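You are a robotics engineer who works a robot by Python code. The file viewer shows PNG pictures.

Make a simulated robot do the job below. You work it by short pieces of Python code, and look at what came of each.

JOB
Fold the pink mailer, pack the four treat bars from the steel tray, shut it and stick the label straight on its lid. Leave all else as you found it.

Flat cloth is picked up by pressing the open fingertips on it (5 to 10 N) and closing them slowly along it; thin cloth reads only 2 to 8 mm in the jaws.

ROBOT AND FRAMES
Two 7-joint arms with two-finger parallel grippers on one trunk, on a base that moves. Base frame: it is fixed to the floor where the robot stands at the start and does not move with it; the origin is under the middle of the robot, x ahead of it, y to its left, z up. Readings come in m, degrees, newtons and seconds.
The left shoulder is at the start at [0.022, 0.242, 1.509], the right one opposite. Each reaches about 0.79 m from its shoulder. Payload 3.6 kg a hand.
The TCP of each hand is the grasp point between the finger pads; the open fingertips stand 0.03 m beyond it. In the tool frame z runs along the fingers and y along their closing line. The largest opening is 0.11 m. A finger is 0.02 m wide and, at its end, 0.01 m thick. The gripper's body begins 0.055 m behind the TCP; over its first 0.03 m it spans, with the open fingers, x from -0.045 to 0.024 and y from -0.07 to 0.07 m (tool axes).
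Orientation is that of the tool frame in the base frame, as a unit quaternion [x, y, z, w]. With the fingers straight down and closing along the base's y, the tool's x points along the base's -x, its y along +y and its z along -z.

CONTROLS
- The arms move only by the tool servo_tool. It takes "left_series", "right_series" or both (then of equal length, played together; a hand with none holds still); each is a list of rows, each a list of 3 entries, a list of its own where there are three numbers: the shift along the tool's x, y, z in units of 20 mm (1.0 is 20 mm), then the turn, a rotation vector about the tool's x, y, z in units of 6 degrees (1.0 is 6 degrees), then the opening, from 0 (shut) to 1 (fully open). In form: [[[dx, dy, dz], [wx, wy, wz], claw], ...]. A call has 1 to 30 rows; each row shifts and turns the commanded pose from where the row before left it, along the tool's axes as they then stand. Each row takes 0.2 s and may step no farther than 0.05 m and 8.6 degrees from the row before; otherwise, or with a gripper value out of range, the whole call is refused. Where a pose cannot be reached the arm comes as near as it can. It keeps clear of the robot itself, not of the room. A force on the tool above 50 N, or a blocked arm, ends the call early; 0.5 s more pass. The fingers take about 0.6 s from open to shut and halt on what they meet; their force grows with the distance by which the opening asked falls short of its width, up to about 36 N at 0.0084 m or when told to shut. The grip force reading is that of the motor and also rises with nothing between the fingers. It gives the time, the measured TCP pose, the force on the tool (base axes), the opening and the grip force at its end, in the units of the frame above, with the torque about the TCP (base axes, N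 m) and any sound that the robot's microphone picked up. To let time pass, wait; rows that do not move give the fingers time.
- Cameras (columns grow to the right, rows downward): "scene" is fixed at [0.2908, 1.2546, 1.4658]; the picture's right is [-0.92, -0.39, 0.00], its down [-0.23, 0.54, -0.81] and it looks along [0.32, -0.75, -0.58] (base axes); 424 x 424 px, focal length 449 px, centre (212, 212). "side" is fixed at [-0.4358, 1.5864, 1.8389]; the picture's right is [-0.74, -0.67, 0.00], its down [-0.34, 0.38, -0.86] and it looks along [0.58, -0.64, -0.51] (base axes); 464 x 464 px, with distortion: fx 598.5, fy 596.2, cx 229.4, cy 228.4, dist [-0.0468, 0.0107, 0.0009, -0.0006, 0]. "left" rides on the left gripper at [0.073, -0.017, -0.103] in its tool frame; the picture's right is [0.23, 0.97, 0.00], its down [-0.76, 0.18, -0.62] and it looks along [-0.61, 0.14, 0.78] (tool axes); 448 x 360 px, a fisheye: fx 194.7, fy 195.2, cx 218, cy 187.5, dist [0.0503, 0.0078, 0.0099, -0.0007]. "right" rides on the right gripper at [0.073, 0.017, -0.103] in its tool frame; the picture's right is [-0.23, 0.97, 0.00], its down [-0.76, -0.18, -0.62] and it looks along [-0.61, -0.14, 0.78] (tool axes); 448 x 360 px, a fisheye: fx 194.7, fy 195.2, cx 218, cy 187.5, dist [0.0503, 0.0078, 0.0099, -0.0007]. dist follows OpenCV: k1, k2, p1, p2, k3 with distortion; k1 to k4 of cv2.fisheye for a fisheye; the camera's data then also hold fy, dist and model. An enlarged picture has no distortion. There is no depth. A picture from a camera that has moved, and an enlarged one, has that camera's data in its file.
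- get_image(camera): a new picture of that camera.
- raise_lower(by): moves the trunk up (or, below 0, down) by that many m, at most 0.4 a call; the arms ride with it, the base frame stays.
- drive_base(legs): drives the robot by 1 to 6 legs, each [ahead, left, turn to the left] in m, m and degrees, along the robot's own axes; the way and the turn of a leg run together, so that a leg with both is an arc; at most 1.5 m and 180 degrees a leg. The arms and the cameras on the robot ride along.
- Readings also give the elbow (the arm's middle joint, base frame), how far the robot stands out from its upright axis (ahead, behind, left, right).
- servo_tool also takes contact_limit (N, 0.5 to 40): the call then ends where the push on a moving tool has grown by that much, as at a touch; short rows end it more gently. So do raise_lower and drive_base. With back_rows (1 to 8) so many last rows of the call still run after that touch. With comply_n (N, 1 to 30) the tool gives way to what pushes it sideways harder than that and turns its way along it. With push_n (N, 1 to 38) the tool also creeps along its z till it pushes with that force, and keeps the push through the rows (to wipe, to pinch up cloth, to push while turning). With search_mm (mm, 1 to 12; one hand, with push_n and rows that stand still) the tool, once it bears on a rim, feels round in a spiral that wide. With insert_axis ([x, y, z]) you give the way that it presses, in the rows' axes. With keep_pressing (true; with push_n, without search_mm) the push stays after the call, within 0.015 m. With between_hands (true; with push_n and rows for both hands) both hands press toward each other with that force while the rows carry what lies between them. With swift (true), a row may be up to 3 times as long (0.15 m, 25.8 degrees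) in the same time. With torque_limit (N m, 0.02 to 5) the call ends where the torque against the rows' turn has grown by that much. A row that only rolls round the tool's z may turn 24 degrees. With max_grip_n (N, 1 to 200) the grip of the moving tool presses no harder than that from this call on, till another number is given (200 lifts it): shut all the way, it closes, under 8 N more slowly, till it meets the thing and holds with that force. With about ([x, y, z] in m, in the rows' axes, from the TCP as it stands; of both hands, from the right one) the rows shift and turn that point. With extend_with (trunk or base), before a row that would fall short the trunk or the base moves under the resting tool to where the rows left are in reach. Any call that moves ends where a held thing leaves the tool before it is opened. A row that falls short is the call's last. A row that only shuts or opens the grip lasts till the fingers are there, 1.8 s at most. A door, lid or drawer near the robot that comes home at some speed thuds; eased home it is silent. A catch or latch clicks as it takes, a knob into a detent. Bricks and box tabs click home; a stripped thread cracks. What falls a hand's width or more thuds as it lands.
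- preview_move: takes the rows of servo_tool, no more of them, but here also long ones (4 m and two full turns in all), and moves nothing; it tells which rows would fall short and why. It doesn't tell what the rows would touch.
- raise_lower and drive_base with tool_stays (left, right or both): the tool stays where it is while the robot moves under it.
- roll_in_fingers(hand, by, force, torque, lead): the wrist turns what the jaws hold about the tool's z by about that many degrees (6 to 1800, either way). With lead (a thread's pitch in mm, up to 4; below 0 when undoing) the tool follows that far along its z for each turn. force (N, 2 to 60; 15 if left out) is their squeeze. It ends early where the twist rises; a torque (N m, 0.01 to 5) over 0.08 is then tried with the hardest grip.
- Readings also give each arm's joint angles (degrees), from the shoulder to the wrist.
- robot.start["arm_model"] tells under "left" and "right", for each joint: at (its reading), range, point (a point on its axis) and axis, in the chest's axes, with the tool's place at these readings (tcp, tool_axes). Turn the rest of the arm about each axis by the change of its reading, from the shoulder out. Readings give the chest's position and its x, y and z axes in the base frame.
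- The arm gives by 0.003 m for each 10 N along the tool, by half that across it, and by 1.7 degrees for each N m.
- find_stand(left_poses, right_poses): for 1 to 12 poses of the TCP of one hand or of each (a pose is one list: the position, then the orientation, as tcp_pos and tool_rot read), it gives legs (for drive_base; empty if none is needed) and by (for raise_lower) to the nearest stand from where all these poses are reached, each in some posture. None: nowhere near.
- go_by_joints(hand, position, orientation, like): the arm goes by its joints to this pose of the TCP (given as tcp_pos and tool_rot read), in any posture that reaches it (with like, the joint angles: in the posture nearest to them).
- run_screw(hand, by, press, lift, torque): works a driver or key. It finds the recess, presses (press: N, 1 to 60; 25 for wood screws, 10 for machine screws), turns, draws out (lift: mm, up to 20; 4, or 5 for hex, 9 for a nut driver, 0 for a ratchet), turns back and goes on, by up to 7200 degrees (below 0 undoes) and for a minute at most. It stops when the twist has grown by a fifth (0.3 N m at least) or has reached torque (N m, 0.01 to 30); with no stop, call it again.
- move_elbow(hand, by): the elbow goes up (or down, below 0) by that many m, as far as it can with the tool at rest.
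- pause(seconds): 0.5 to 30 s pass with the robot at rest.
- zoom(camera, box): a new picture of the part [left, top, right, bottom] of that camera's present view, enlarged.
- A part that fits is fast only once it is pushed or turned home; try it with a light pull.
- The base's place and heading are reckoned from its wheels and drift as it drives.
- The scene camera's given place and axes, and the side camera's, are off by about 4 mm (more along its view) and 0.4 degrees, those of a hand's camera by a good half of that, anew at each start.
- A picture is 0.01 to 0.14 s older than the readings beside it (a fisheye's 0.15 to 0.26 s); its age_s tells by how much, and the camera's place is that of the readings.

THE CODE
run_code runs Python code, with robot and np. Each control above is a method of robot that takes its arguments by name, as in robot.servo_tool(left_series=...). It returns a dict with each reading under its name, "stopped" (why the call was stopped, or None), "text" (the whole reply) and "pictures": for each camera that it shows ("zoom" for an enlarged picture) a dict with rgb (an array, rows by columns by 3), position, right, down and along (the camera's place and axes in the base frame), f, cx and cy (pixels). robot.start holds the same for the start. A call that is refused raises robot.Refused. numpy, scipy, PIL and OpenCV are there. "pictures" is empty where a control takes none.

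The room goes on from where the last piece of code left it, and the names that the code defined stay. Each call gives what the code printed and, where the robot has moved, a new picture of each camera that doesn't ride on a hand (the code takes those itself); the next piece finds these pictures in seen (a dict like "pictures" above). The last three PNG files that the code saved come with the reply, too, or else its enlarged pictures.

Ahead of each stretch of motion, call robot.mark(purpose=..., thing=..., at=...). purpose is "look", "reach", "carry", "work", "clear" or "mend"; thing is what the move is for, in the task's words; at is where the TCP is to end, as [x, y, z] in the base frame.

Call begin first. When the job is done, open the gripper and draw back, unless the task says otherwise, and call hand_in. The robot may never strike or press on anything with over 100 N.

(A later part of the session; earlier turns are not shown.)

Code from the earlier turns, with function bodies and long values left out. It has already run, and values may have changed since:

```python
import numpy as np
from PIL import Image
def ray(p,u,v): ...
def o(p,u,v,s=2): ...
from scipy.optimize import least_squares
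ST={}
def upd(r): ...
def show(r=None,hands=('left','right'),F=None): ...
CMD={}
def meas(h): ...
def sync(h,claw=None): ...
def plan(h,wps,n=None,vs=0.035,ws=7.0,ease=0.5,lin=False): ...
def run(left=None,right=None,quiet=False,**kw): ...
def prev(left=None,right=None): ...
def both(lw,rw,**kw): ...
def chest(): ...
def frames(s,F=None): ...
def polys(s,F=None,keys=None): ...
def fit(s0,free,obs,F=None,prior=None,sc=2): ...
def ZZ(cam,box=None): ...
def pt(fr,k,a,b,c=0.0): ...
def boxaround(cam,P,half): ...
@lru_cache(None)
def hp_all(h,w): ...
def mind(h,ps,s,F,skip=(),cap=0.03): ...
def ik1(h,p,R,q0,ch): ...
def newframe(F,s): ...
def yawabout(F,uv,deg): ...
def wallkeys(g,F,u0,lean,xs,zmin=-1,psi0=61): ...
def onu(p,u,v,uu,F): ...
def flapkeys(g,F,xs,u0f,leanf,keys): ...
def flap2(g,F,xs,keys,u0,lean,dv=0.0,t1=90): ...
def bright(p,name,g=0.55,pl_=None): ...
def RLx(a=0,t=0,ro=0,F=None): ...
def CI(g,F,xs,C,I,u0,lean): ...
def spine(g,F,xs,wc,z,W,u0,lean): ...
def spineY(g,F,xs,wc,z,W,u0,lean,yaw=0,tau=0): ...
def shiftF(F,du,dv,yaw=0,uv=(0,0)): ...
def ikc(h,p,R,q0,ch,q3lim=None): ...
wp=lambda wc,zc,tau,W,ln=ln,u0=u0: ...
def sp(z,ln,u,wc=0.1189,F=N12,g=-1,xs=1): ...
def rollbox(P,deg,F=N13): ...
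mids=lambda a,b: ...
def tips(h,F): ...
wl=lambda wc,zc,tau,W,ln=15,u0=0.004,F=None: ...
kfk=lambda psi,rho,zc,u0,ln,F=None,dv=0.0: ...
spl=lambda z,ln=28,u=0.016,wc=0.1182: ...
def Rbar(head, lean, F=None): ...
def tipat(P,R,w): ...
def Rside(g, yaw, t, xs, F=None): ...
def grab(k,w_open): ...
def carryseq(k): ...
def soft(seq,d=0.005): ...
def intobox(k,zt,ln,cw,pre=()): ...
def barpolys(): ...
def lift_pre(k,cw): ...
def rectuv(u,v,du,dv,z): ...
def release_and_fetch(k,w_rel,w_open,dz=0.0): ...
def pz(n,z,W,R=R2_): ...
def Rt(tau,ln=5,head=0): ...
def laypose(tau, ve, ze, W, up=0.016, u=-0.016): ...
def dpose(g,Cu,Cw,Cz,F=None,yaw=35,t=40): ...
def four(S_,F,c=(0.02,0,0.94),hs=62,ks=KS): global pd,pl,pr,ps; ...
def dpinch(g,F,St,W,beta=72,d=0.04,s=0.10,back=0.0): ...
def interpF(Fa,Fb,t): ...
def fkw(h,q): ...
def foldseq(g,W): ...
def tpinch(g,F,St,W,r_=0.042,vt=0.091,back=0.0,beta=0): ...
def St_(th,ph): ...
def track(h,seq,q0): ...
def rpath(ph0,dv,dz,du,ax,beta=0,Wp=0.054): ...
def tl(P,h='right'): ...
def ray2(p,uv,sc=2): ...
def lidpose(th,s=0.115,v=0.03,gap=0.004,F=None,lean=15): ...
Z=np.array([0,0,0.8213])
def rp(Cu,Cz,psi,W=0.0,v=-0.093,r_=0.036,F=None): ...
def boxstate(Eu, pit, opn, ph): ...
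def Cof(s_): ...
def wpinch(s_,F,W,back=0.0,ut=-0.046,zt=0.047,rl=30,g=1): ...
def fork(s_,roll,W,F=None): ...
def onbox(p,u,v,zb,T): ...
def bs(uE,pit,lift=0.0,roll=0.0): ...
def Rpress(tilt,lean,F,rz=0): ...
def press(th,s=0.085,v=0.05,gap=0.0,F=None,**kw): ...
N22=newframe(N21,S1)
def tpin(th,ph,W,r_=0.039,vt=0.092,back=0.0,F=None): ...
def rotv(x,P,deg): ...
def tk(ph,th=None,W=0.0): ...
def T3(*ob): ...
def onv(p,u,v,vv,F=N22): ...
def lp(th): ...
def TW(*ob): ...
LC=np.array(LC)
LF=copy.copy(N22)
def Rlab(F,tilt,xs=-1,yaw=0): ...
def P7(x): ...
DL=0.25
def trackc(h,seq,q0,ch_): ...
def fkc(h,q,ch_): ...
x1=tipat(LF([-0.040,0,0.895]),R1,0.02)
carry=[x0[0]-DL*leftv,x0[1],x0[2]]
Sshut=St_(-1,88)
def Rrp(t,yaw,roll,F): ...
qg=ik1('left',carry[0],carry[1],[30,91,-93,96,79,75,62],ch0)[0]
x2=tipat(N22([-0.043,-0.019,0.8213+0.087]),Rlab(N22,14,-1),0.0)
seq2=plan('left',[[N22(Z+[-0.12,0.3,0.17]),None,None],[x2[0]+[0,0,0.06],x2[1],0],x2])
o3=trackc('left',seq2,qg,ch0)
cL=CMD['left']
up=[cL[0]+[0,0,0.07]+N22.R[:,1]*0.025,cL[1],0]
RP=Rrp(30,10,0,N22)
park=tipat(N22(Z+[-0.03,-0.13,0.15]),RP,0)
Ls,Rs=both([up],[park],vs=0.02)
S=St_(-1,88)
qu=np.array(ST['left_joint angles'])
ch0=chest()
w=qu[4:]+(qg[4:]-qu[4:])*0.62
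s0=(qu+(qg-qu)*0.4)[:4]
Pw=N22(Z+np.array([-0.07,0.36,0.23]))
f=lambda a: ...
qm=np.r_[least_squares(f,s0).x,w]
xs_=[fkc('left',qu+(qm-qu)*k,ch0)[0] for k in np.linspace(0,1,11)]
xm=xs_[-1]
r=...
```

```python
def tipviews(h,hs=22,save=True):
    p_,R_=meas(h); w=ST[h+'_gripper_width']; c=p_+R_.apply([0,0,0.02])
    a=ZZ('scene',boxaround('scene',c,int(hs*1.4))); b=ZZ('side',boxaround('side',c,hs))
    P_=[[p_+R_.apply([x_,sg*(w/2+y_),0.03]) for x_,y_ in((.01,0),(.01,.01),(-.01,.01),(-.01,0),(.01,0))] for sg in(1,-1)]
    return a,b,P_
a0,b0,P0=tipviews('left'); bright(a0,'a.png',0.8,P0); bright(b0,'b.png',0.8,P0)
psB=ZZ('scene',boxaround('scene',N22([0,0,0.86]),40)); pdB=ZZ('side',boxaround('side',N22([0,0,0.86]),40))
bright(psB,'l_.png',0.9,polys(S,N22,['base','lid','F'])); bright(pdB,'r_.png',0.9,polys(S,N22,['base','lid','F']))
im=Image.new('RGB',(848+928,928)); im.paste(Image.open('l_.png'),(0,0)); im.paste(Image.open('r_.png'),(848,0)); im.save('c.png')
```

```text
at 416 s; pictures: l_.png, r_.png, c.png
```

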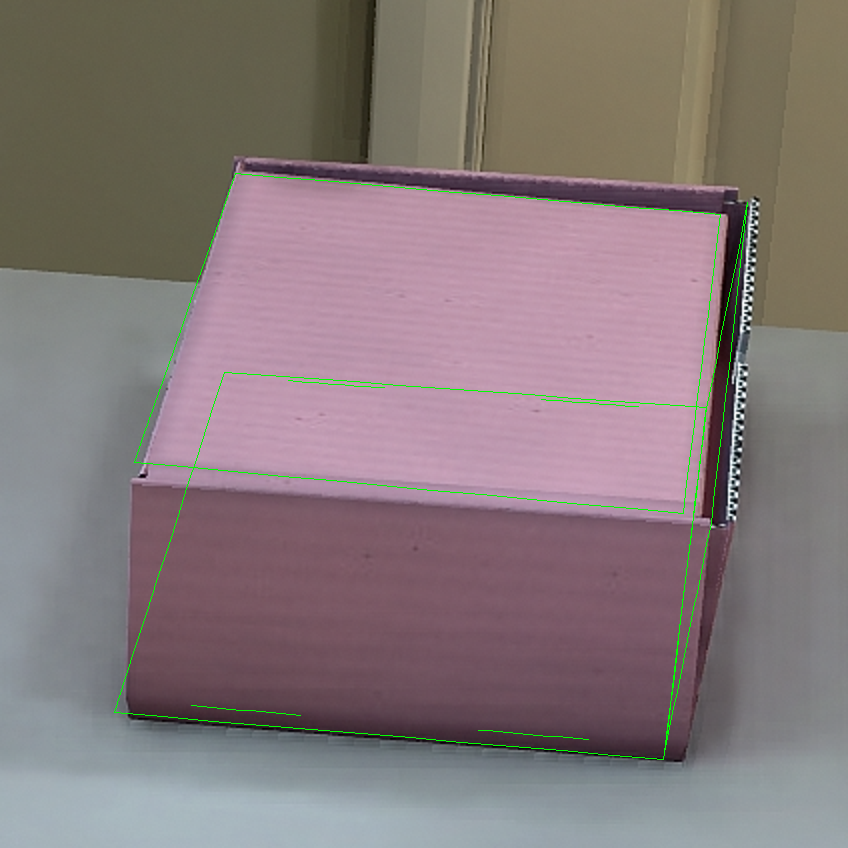

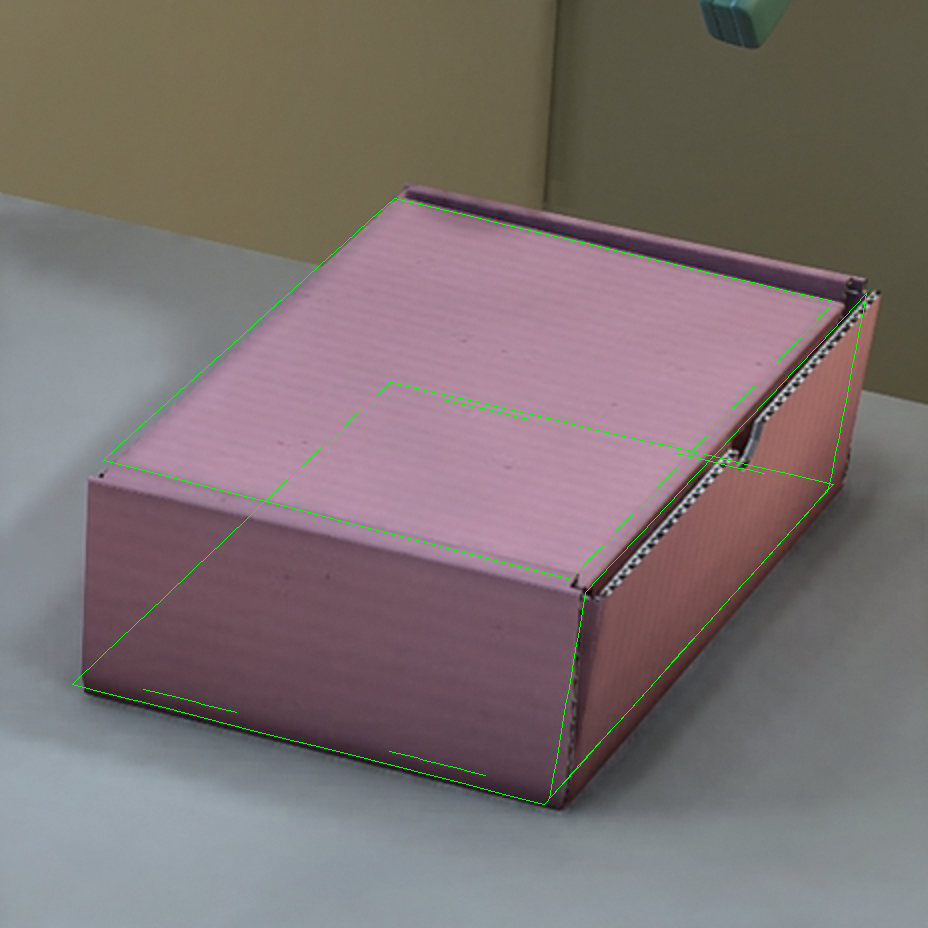

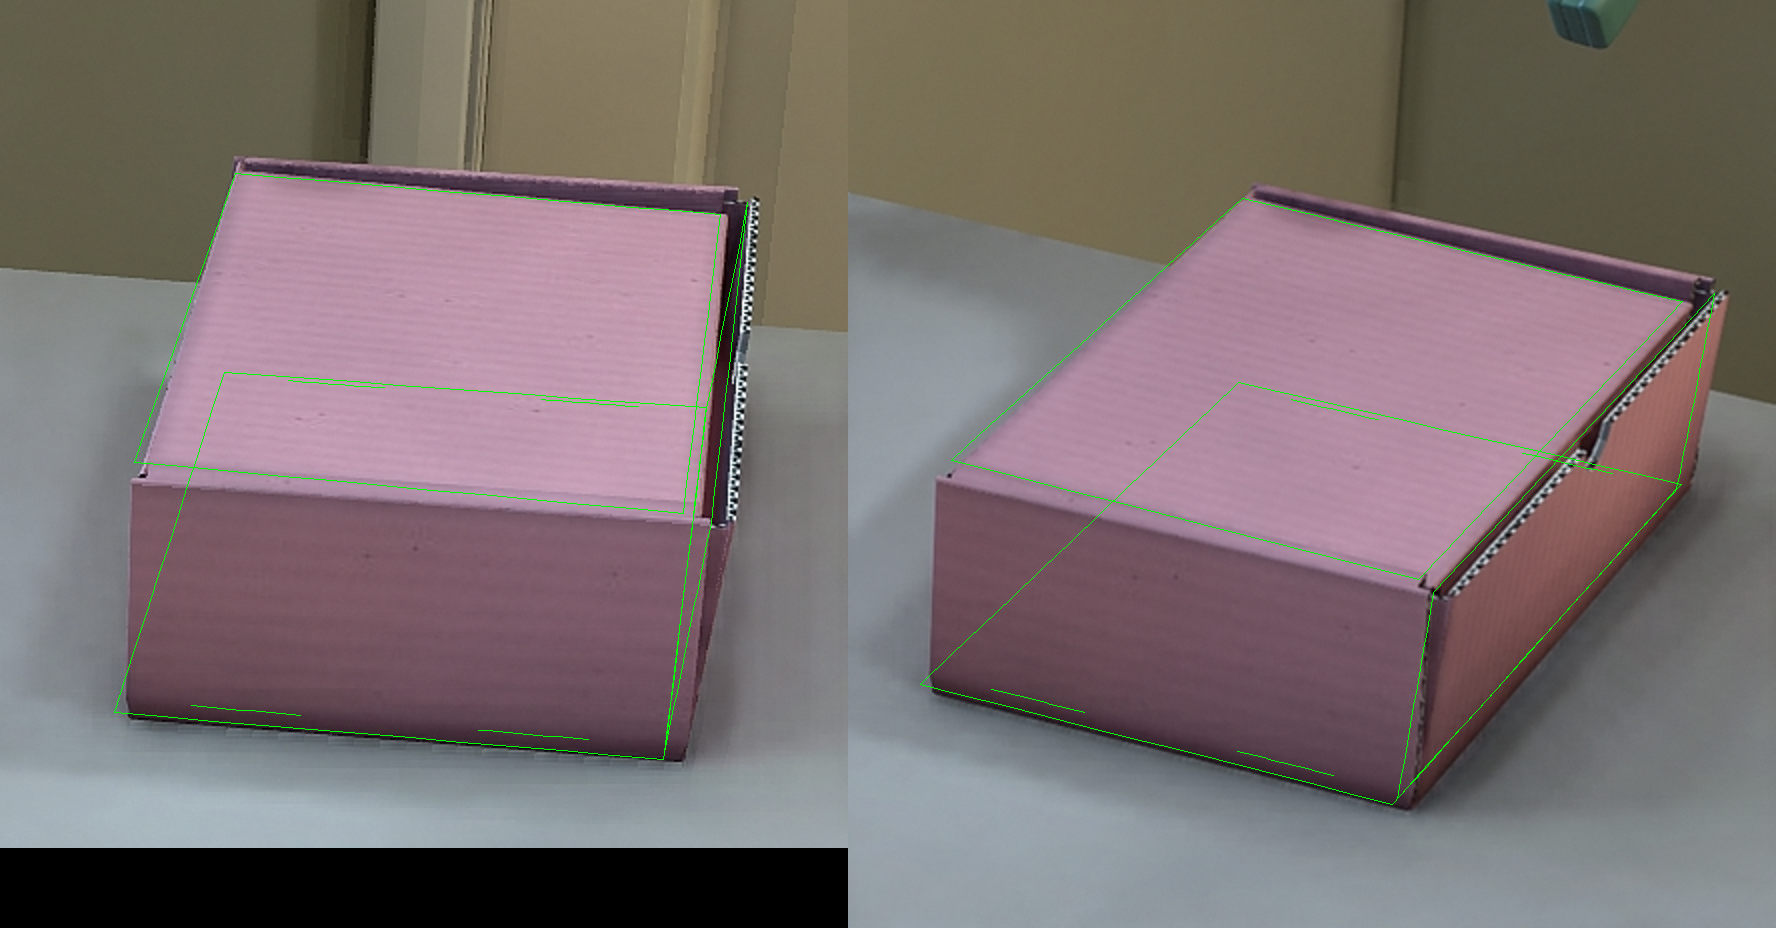

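```python
obs=[(psB,'base',(-0.08,0.124),(681,759)),(psB,'base',(0.08,0.124),(127,715)),(psB,'L1',(0.073,0.08),(710,521)),(psB,'L1',(0.073,-0.08),(133,480)),(psB,'lid',(0.156,-0.112),(726,215)),(psB,'F',(0.073,0.12),(755,199)),(psB,'F',(0.073,-0.12),(732,523)),(psB,'Bk',(0.074,-0.12),(238,160)),
     (pdB,'base',(-0.08,0.124),(562,806)),(pdB,'base',(0.08,0.124),(84,690)),(pdB,'lid',(0.156,-0.112),(843,303)),(pdB,'F',(0.073,0.12),(876,292)),(pdB,'F',(0.073,-0.12),(604,596)),(pdB,'Bk',(0.074,-0.12),(405,188)),(pdB,'Bk',(0.074,0.12),(101,474)),(pdB,'base',(-0.08,-0.124),(843,485))]
fr=frames(S,N22)
if N22.inv(pt(fr,'L1',0.073,0.08))[0]>0: obs[2]=(psB,'L1',(0.073,-0.08),(710,521)); obs[3]=(psB,'L1',(0.073,0.08),(133,480))
S1=fit(S,['x','y','yaw','lid','F'],obs,N22); N23=newframe(N22,S1); S={**S,'lid':S1['lid'],'F':S1['F']}; print('theta',180-S['Bk']-S['lid'],N23.c,N23.deg)
robot.mark(purpose='reach',thing='label',at=[float(x) for x in x1[0]])
r=robot.drive_base(legs=[[0.0,DL,0.0]]); upd(r); sync('left'); sync('right'); show(F=LF); print(r['text'][:200])
a0,b0,P0=tipviews('left',hs=30); bright(a0,'a.png',0.8,P0); bright(b0,'b.png',0.8,P0)
pl=ZZ('left'); bright(pl,'c.png',0.8,[list(LC)+[LC[0]]])
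```

```text
{'x': -0.0031, 'y': -0.0006, 'yaw': 0.8, 'lid': 89.3, 'F': 84.0}
res mm [0.5 0.7 2.1 1.2 0.3 0.7 0.4 2.2 0.5 0.7 1.  0.3 0.7 1.2 1.2 1.7]
theta -1.2937377163041361 [ 0.6917 -0.0351  0.    ] 14.218427371185317
t 418.8 stopped: None
  left tcp(box) [-0.1453  0.0014  0.9395] F [ 0.3441 -0.2271  0.2   ] T [ 0.0217 -0.0288  0.    ] w 0.0205 gf 0.0 
     q [42.3, 102.0, -112.0, 96.8, 67.7, 80.7, 70.0] elbow [0.0124, 0.6627, 1.2437]
  right tcp(box) [-0.0153 -0.8269  0.9862] F [0.2219 0.0279 0.2   ] T [0.0288 0.0217 0.    ] w 0.0003 gf 27.4 
     q [109.5, 49.7, -135.3, 93.0, -164.7, -42.5, 80.2] elbow [0.477, -0.2749, 1.2459]
t: 418.8
left_tcp_pos: [0.2424, 0.7884, 0.9395]
left_tool_rot: [0.615, -0.437, 0.38, -0.536]
left_force: [0.4, -0.1, 0.2]
left_ft_torque: [0.03, -0.02, 0.0]
left_gripper_width: 0.0205
left_finger_forc
at 419 s; pictures: scene, side, a.png, b.png, c.png
```

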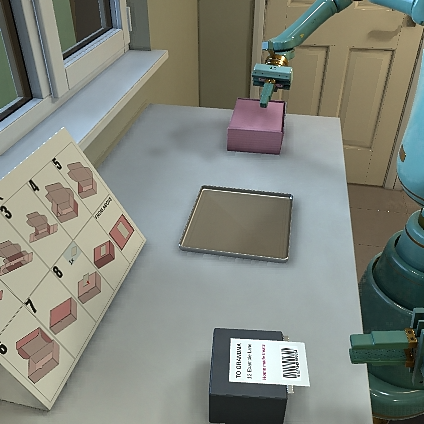

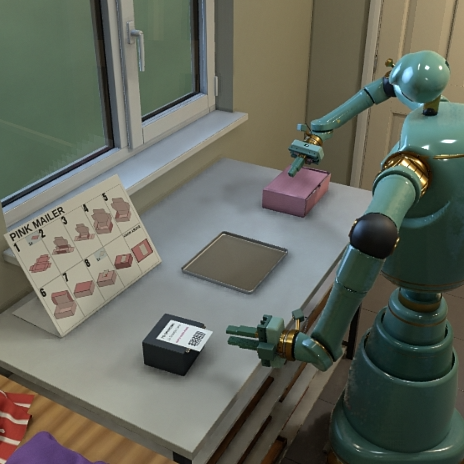

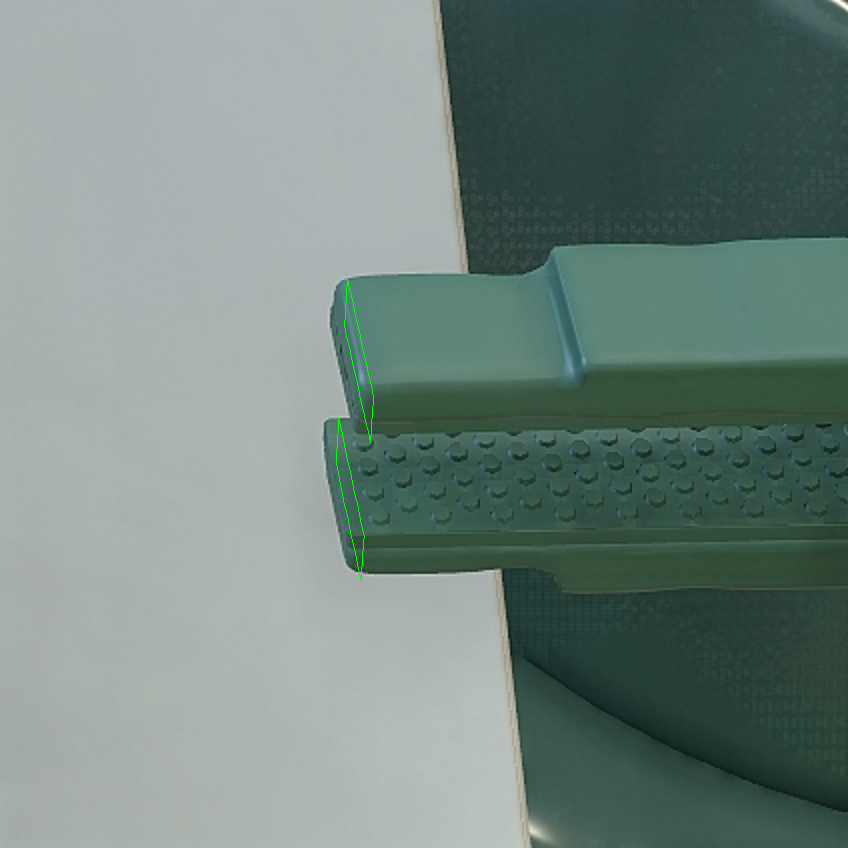

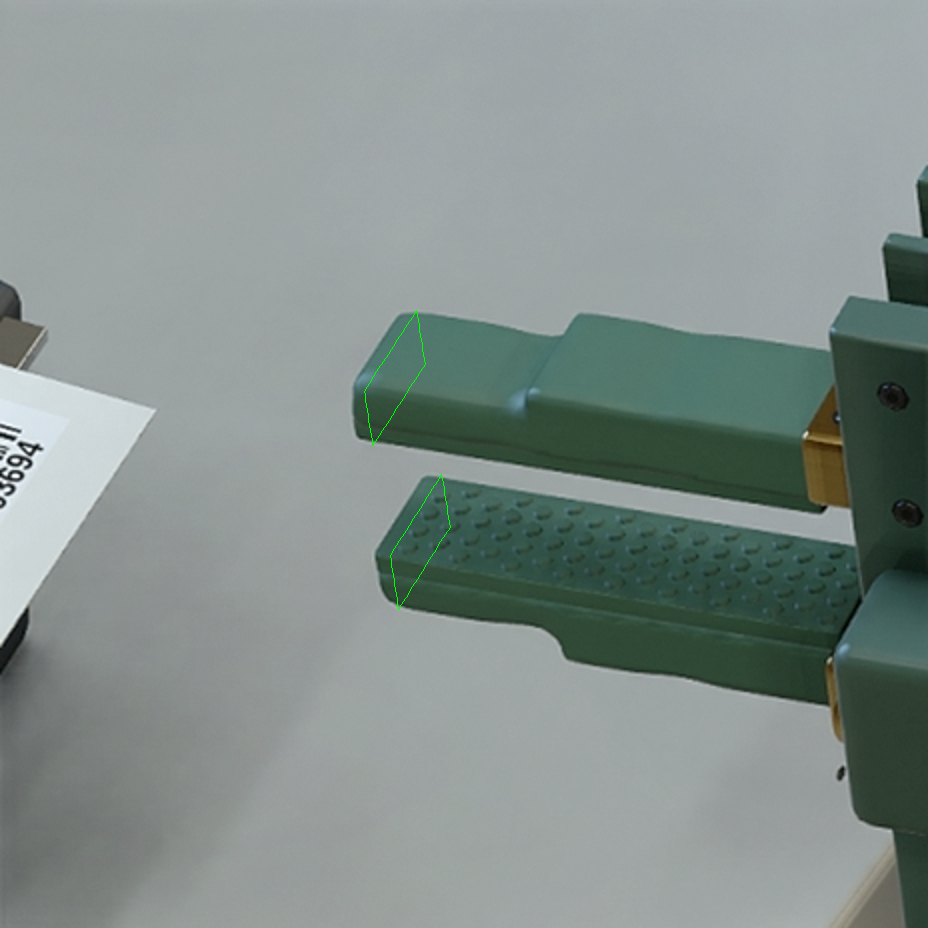

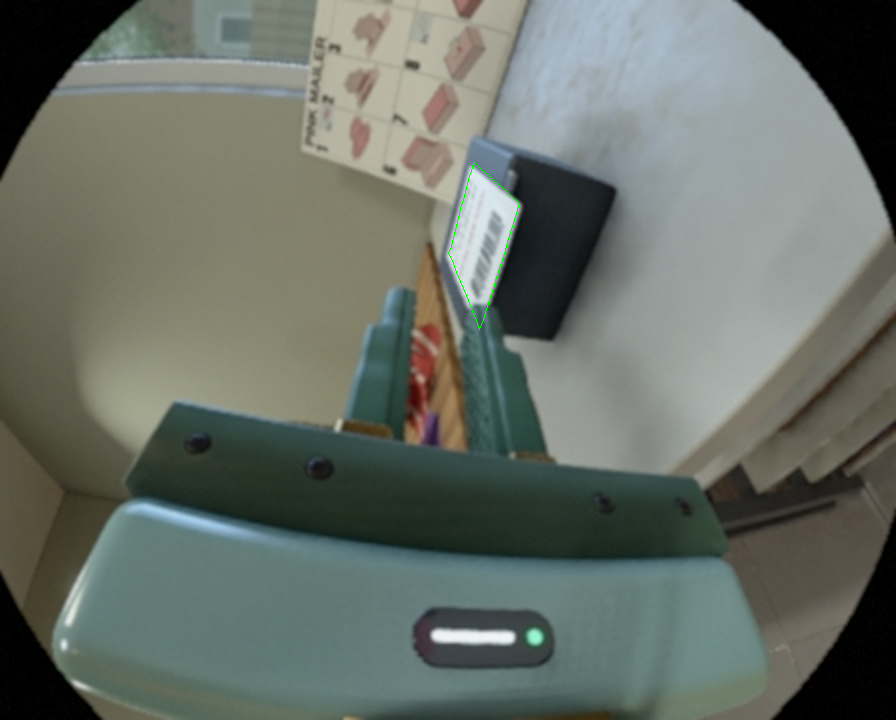

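```python
R1=Rlab(LF,2,-1); g1=tipat(LF([-0.0433,0,0.8960]),R1,0.018); w1=tipat(LF([-0.078,0,0.9005]),R1,0.018)
seq=plan('left',[w1,g1],vs=0.014,ease=0.8)
Wp=R1.apply(hp_all('left',0.018))+g1[0]; print('lowest',Wp[:,2].min()-0.82, LF.inv(Wp[Wp[:,2].argmin()]))
prev(left=seq)
r=run(left=seq,quiet=True); show(F=LF,hands=('left',))
a0,b0,P0=tipviews('left',hs=30); bright(a0,'a.png',0.9,P0); bright(b0,'b.png',0.8,P0)
pl=ZZ('left',[170,90,290,210]); bright(pl,'c.png',0.8)
```

```text
lowest 0.021169941373080814 [-0.1351  0.024   0.8412]
preview left 9 every row is in reach
t 420.9 stopped: None
  left tcp(box) [-0.073   0.0011  0.8976] F [-0.1887  0.0664  0.9   ] T [ 0.0189 -0.0066 -0.02  ] w 0.0177 gf 0.0 
     q [44.3, 86.5, -110.6, 80.6, 71.9, 83.4, 70.6] elbow [0.0608, 0.6719, 1.1754]
at 421 s; pictures: scene, side, a.png, b.png, c.png
```

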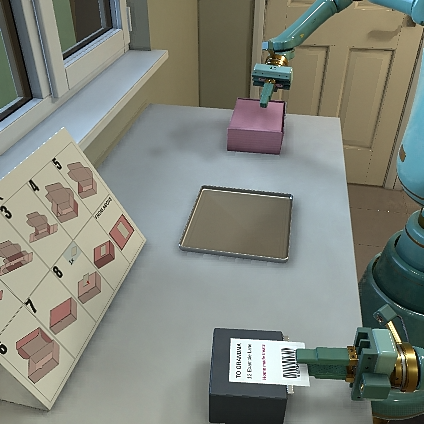

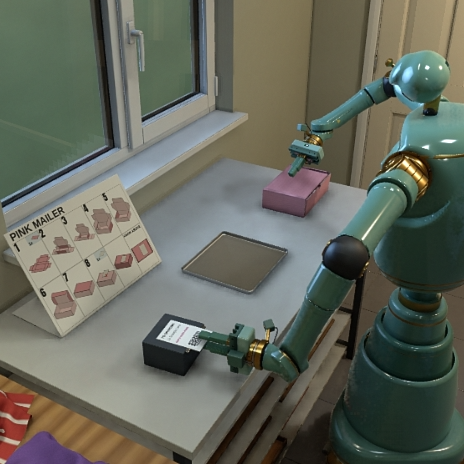

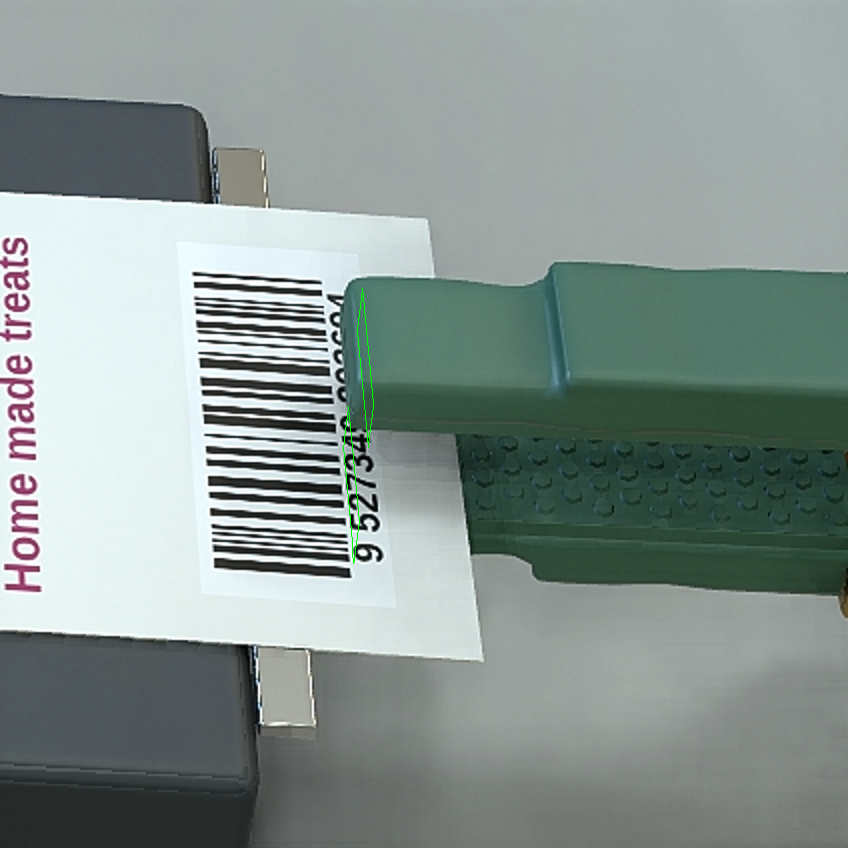

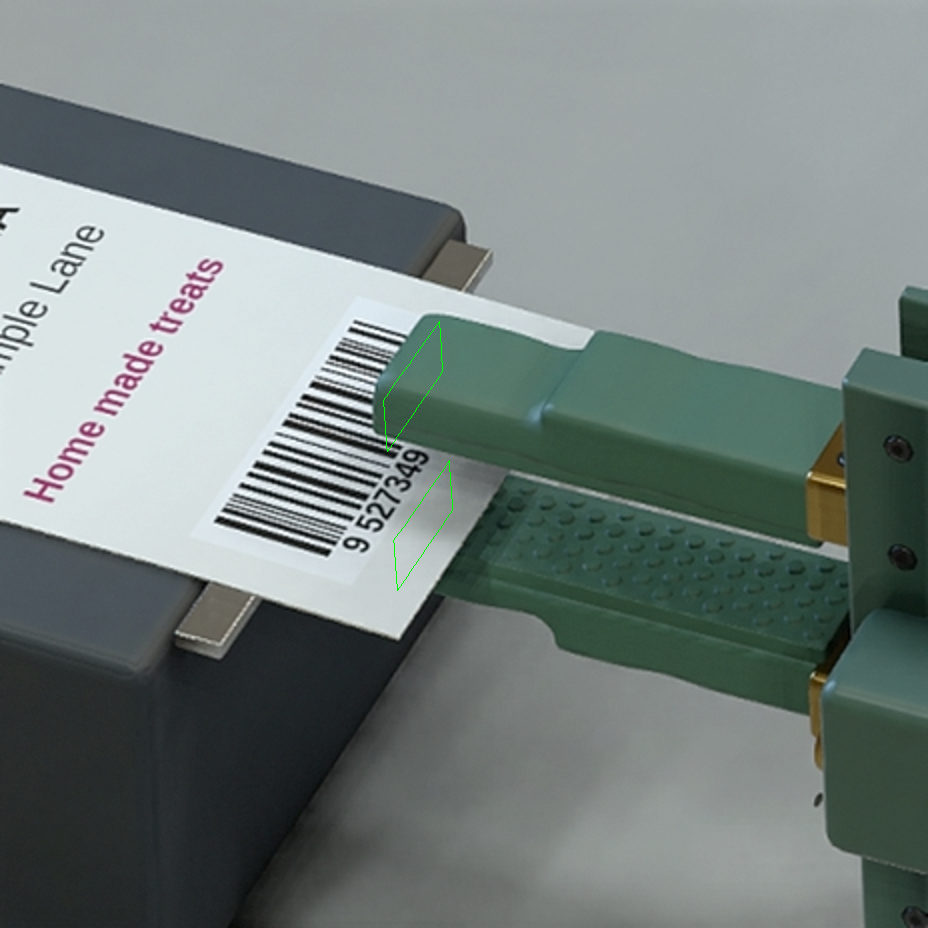

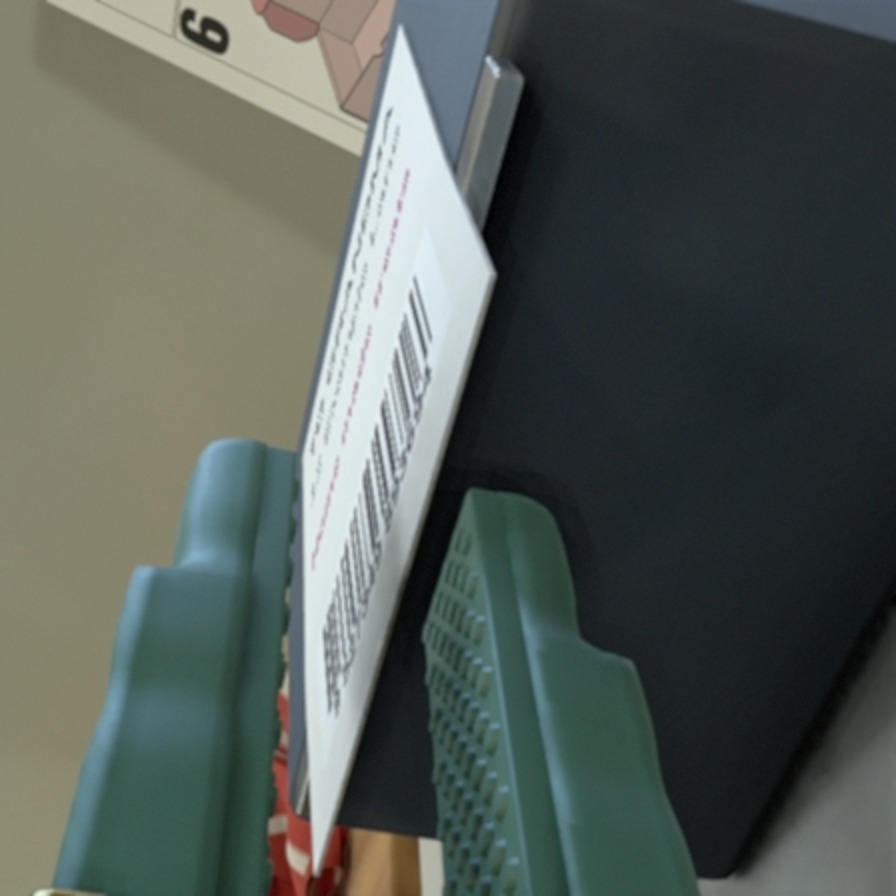

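```python
def ontool(p,u,v,zt,h='left'):
    p_,R_=meas(h); o_,d=ray(*o(p,u,v)); a=R_.inv().apply(o_-p_); b=R_.inv().apply(d); return (a+b*(zt-a[2])/b[2]).round(4)
for zt in(0.012,0.014,0.016): print(zt,ontool(pl,496,276,zt),ontool(pl,317,877,zt))
print('pads',ontool(pl,297,452,0.03),ontool(pl,469,489,0.03),ontool(pl,424,636,0.03))
print([tl(x,'left') for x in LC])
```

```text
0.012 [0.0416 0.0032 0.012 ] [-0.0303  0.0036  0.012 ]
0.014 [0.041  0.0036 0.014 ] [-0.0323  0.004   0.014 ]
0.016 [0.0404 0.0039 0.016 ] [-0.0342  0.0043  0.016 ]
pads [ 0.0132 -0.0085  0.03  ] [0.0132 0.0104 0.03  ] [-0.0064  0.0106  0.03  ]
[array([ 0.0387, -0.0024,  0.1306]), array([-0.0377, -0.0025,  0.1296]), array([-0.0365,  0.0023,  0.0155]), array([0.0386, 0.0012, 0.0164])]
at 421 s; pictures: none, as the robot has not moved
```

```python
gs=[g1[0]-[0,0,0.0007],g1[1],0.0]
r=run(left=[gs],quiet=True); show(F=LF,hands=('left',)); print(r.get('heard'))
pe=[gs[0]+LF.R@np.array([0.0,0,0.014]),Rlab(LF,7,-1),0.0]
robot.mark(purpose='work',thing='peel the label off its dispenser',at=[float(x) for x in pe[0]])
r=run(left=plan('left',[pe],n=4),quiet=True,contact_limit=8); show(F=LF,hands=('left',)); print(r.get('heard'))
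pS2=ZZ('scene',[200,314,320,424]); pD2=ZZ('side',[132,300,222,390]); pl=ZZ('left',[150,70,290,210])
bright(pS2,'a.png',0.9); bright(pD2,'b.png',0.8); bright(pl,'c.png',0.8)
```

```text
t 421.5 stopped: None
  left tcp(box) [-0.0731  0.0012  0.8975] F [0.5712 0.117  0.8   ] T [ 0.0189 -0.0066  0.    ] w 0.0005 gf 36.0 
     q [44.2, 86.4, -110.6, 80.6, 71.9, 83.6, 70.5] elbow [0.0608, 0.6719, 1.1754]
None
t 422.8 stopped: None
  left tcp(box) [-0.0741  0.0002  0.9113] F [-0.8158  0.3931  0.3   ] T [-0.0122  0.0255  0.02  ] w 0.0005 gf 35.5 
     q [46.3, 91.9, -108.5, 86.3, 73.7, 72.7, 73.2] elbow [0.0447, 0.6723, 1.2023]
None
at 423 s; pictures: scene, side, a.png, b.png, c.png
```

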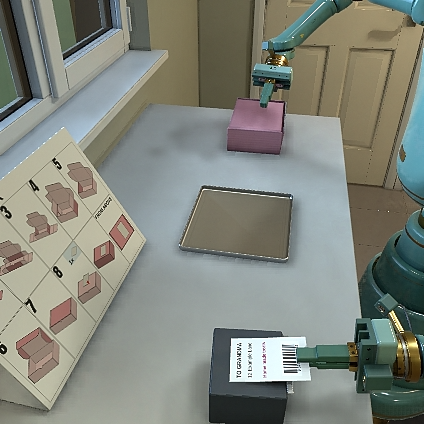

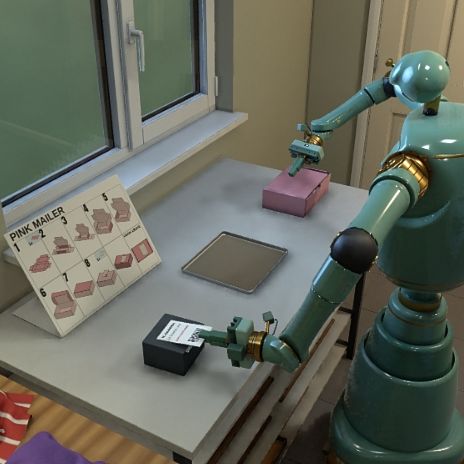

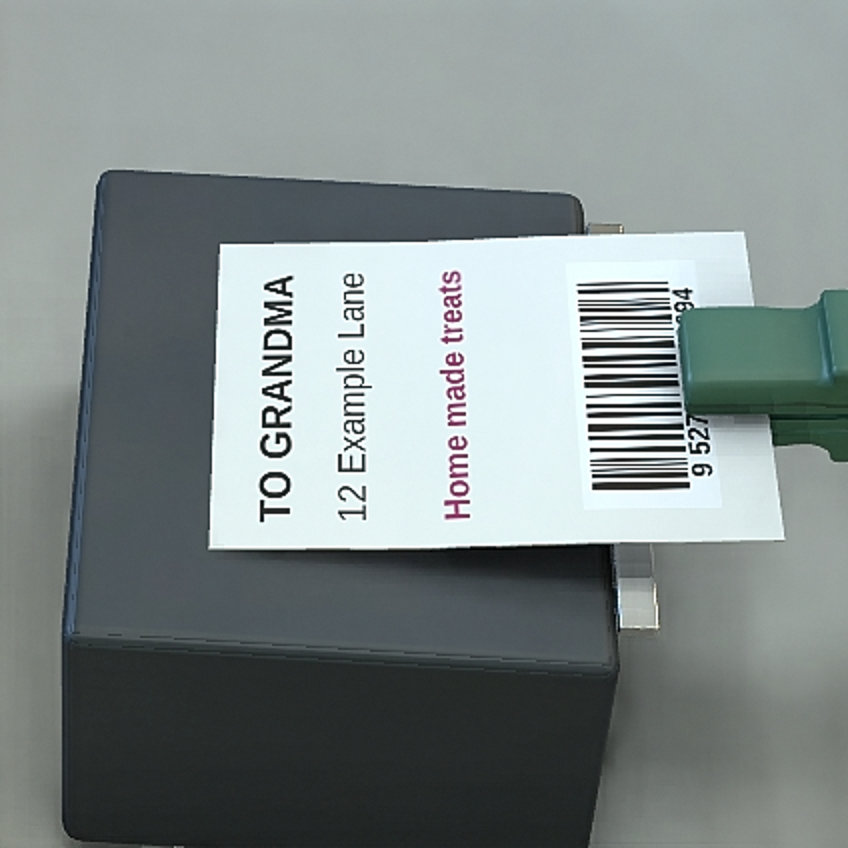

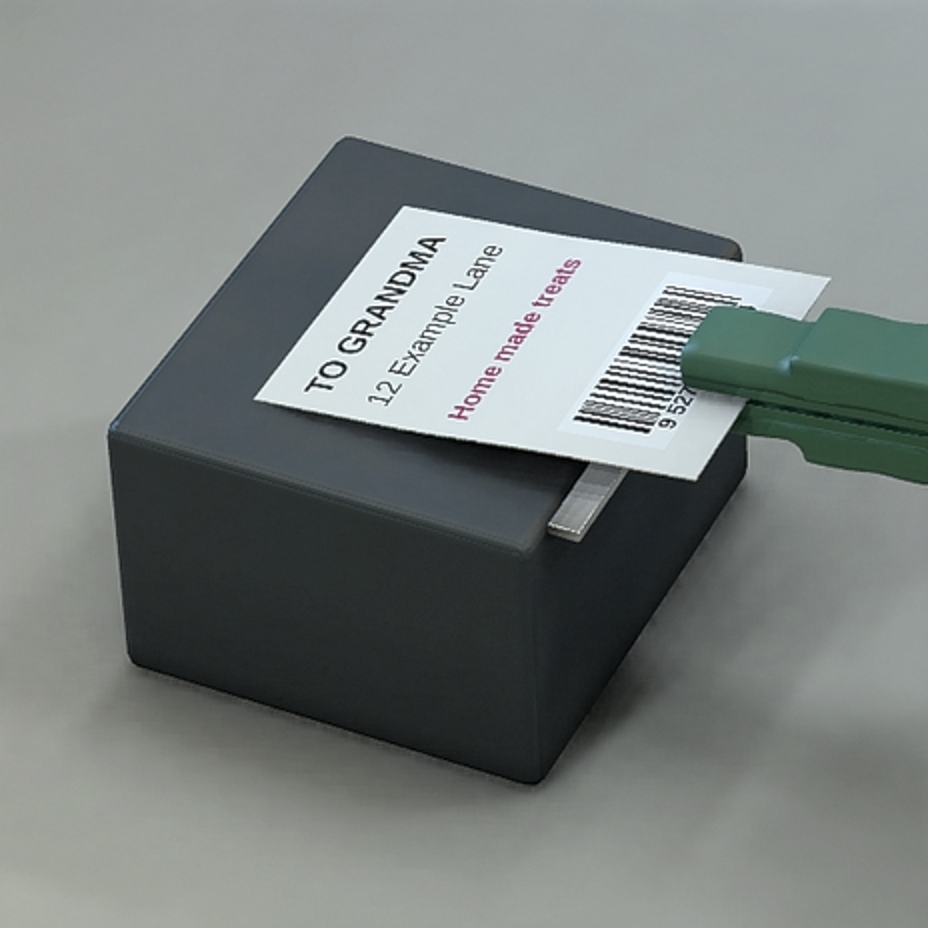

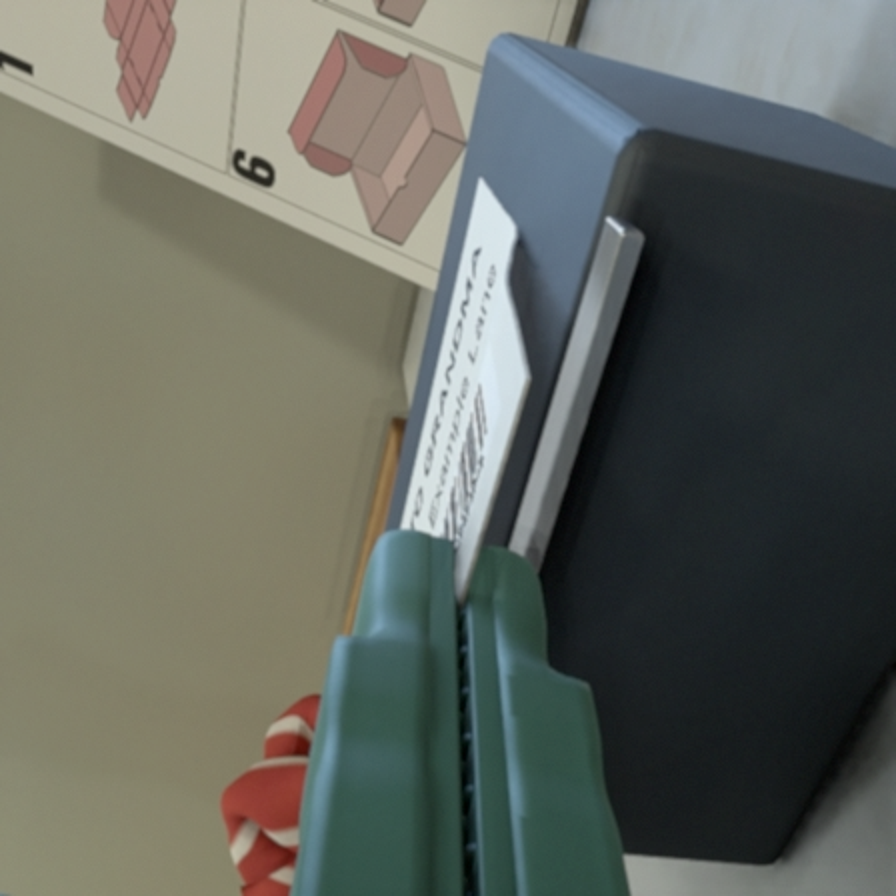

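```python
pe2=[gs[0]+LF.R@np.array([0.004,0,0.04]),Rlab(LF,12,-1),0.0]; pe3=[gs[0]+LF.R@np.array([0.002,0,0.075]),Rlab(LF,12,-1),0.0]
r=run(left=plan('left',[pe2,pe3],vs=0.008,ease=0.3),quiet=True,contact_limit=6); show(F=LF,hands=('left',)); print(r.get('heard'))
pS2=ZZ('scene',[200,290,334,424]); pD2=ZZ('side',[132,285,232,385]); pl=ZZ('left',[150,70,290,210])
bright(pS2,'a.png',0.9); bright(pD2,'b.png',0.8); bright(pl,'c.png',0.8)
```

```text
t 425.7 stopped: None
  left tcp(box) [-0.0725  0.0001  0.9716] F [-0.1992 -0.566  -0.4   ] T [-0.0344  0.0227  0.    ] w 0.0005 gf 36.0 
     q [48.2, 104.6, -100.1, 98.2, 76.3, 54.2, 79.4] elbow [0.0046, 0.6616, 1.2542]
None
at 426 s; pictures: scene, side, a.png, b.png, c.png
```

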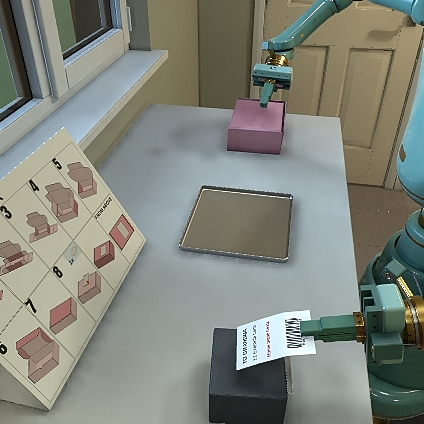

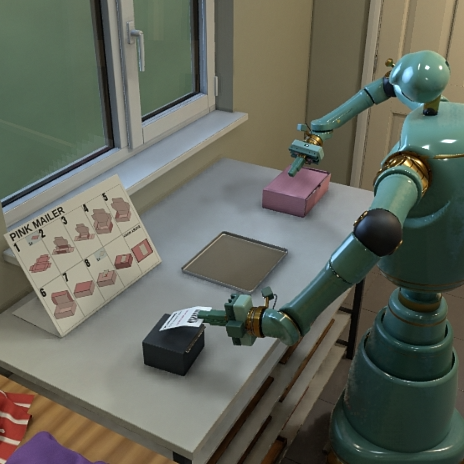

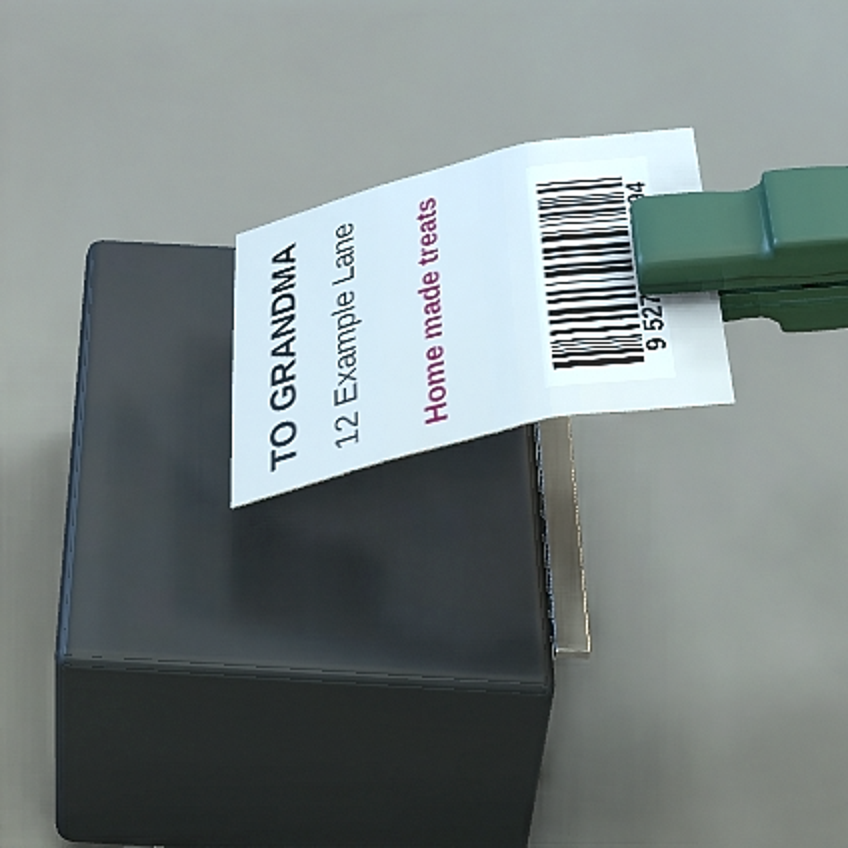

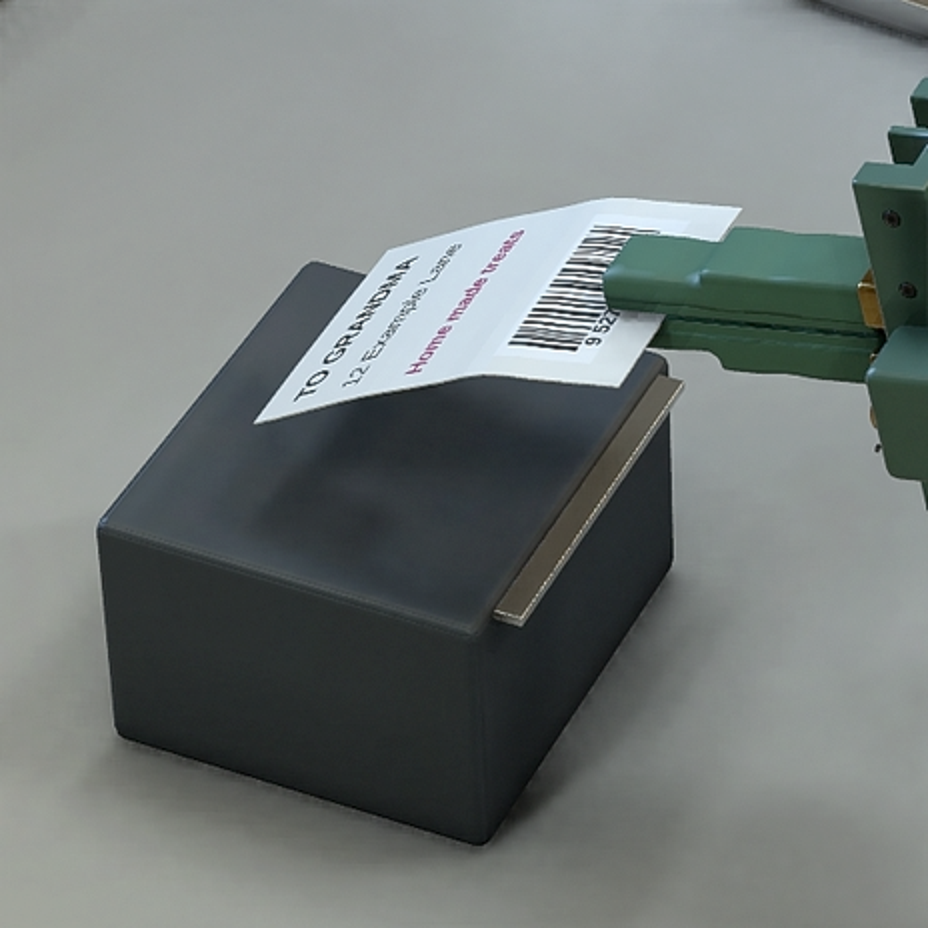

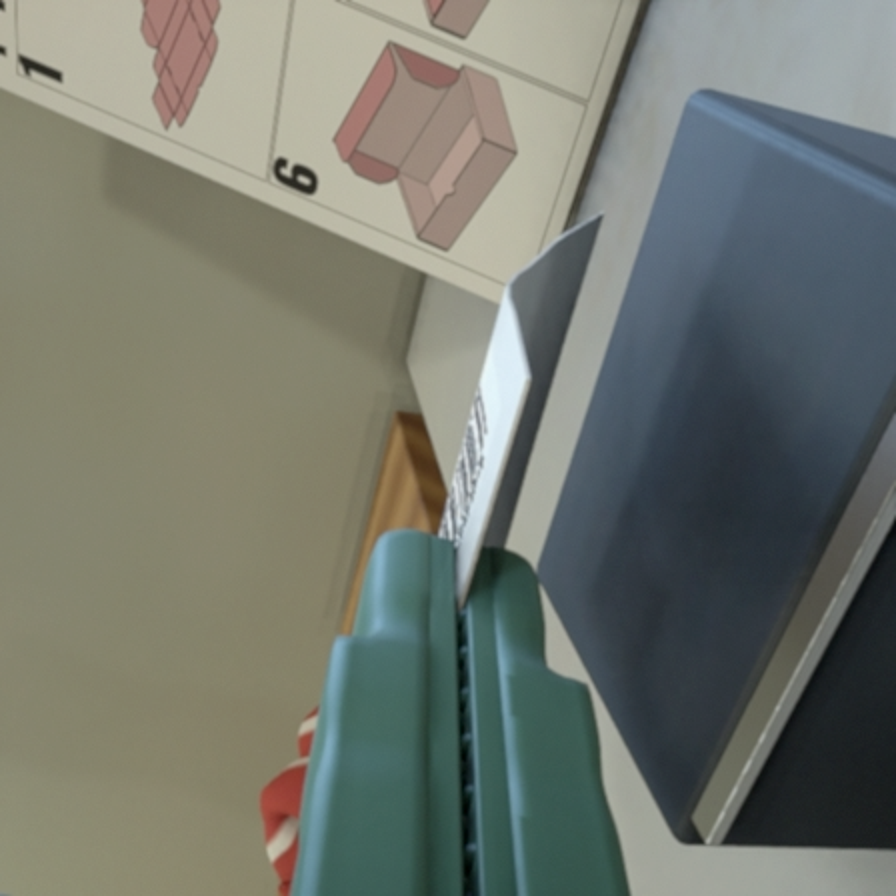

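```python
LT={}
for n_,a_,b_ in(('FR',(693,128),(741,207)),('FL',(734,403),(620,387)),('h1R',(525,143),(608,198)),('h1L',(550,417),(478,374)),('BR',(236,235),(388,251)),('BL',(231,508),(254,423))):
    X,e_=TW((pS2,*a_),(pD2,*b_)); LT[n_]=tl(X,'left'); print(n_,LT[n_],LF.inv(X).round(4),e_)
plRef=pl
robot.mark(purpose='carry',thing='label',at=[float(x) for x in N23(Z+[-0.07,-0.019,0.10])])
r=robot.drive_base(legs=[[0.0,-DL,0.0]]); upd(r); sync('left',0.0); sync('right',0.0); show(F=N23)
```

```text
FR [ 0.0375 -0.0007  0.0174] [-0.0553 -0.0375  0.9688] [0.0003, 0.0003]
FL [-0.037   0.0008  0.0167] [-0.0563  0.0371  0.9673] [0.0003, 0.0003]
h1R [ 0.0376 -0.0002  0.056 ] [-0.0177 -0.0375  0.9605] [0.0005, 0.0005]
h1L [-0.0389 -0.0007  0.055 ] [-0.0185  0.0389  0.9609] [0.0006, 0.0006]
BR [0.0377 0.0235 0.1282] [ 0.0481 -0.0378  0.9226] [0.0003, 0.0003]
BL [-0.0386  0.023   0.1271] [0.0472 0.0384 0.9229] [0.0, 0.0]
t 427.7 stopped: None
  left tcp(box) [-0.1693  0.668   0.9705] F [0.0982 0.3877 0.2   ] T [ 0.012 -0.034  0.01 ] w 0.0005 gf 35.8 
     q [48.2, 104.5, -100.1, 98.1, 76.3, 54.3, 79.4] elbow [0.0583, 0.4156, 1.2543]
  right tcp(box) [-0.0331 -0.1501  0.9862] F [-0.3154 -0.0233  0.    ] T [ 0.0121  0.0072 -0.04  ] w 0.0003 gf 28.2 
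     q [109.5, 49.7, -135.3, 93.0, -164.6, -42.5, 80.2] elbow [0.5337, -0.5185, 1.2454]
at 428 s; pictures: scene, side
```

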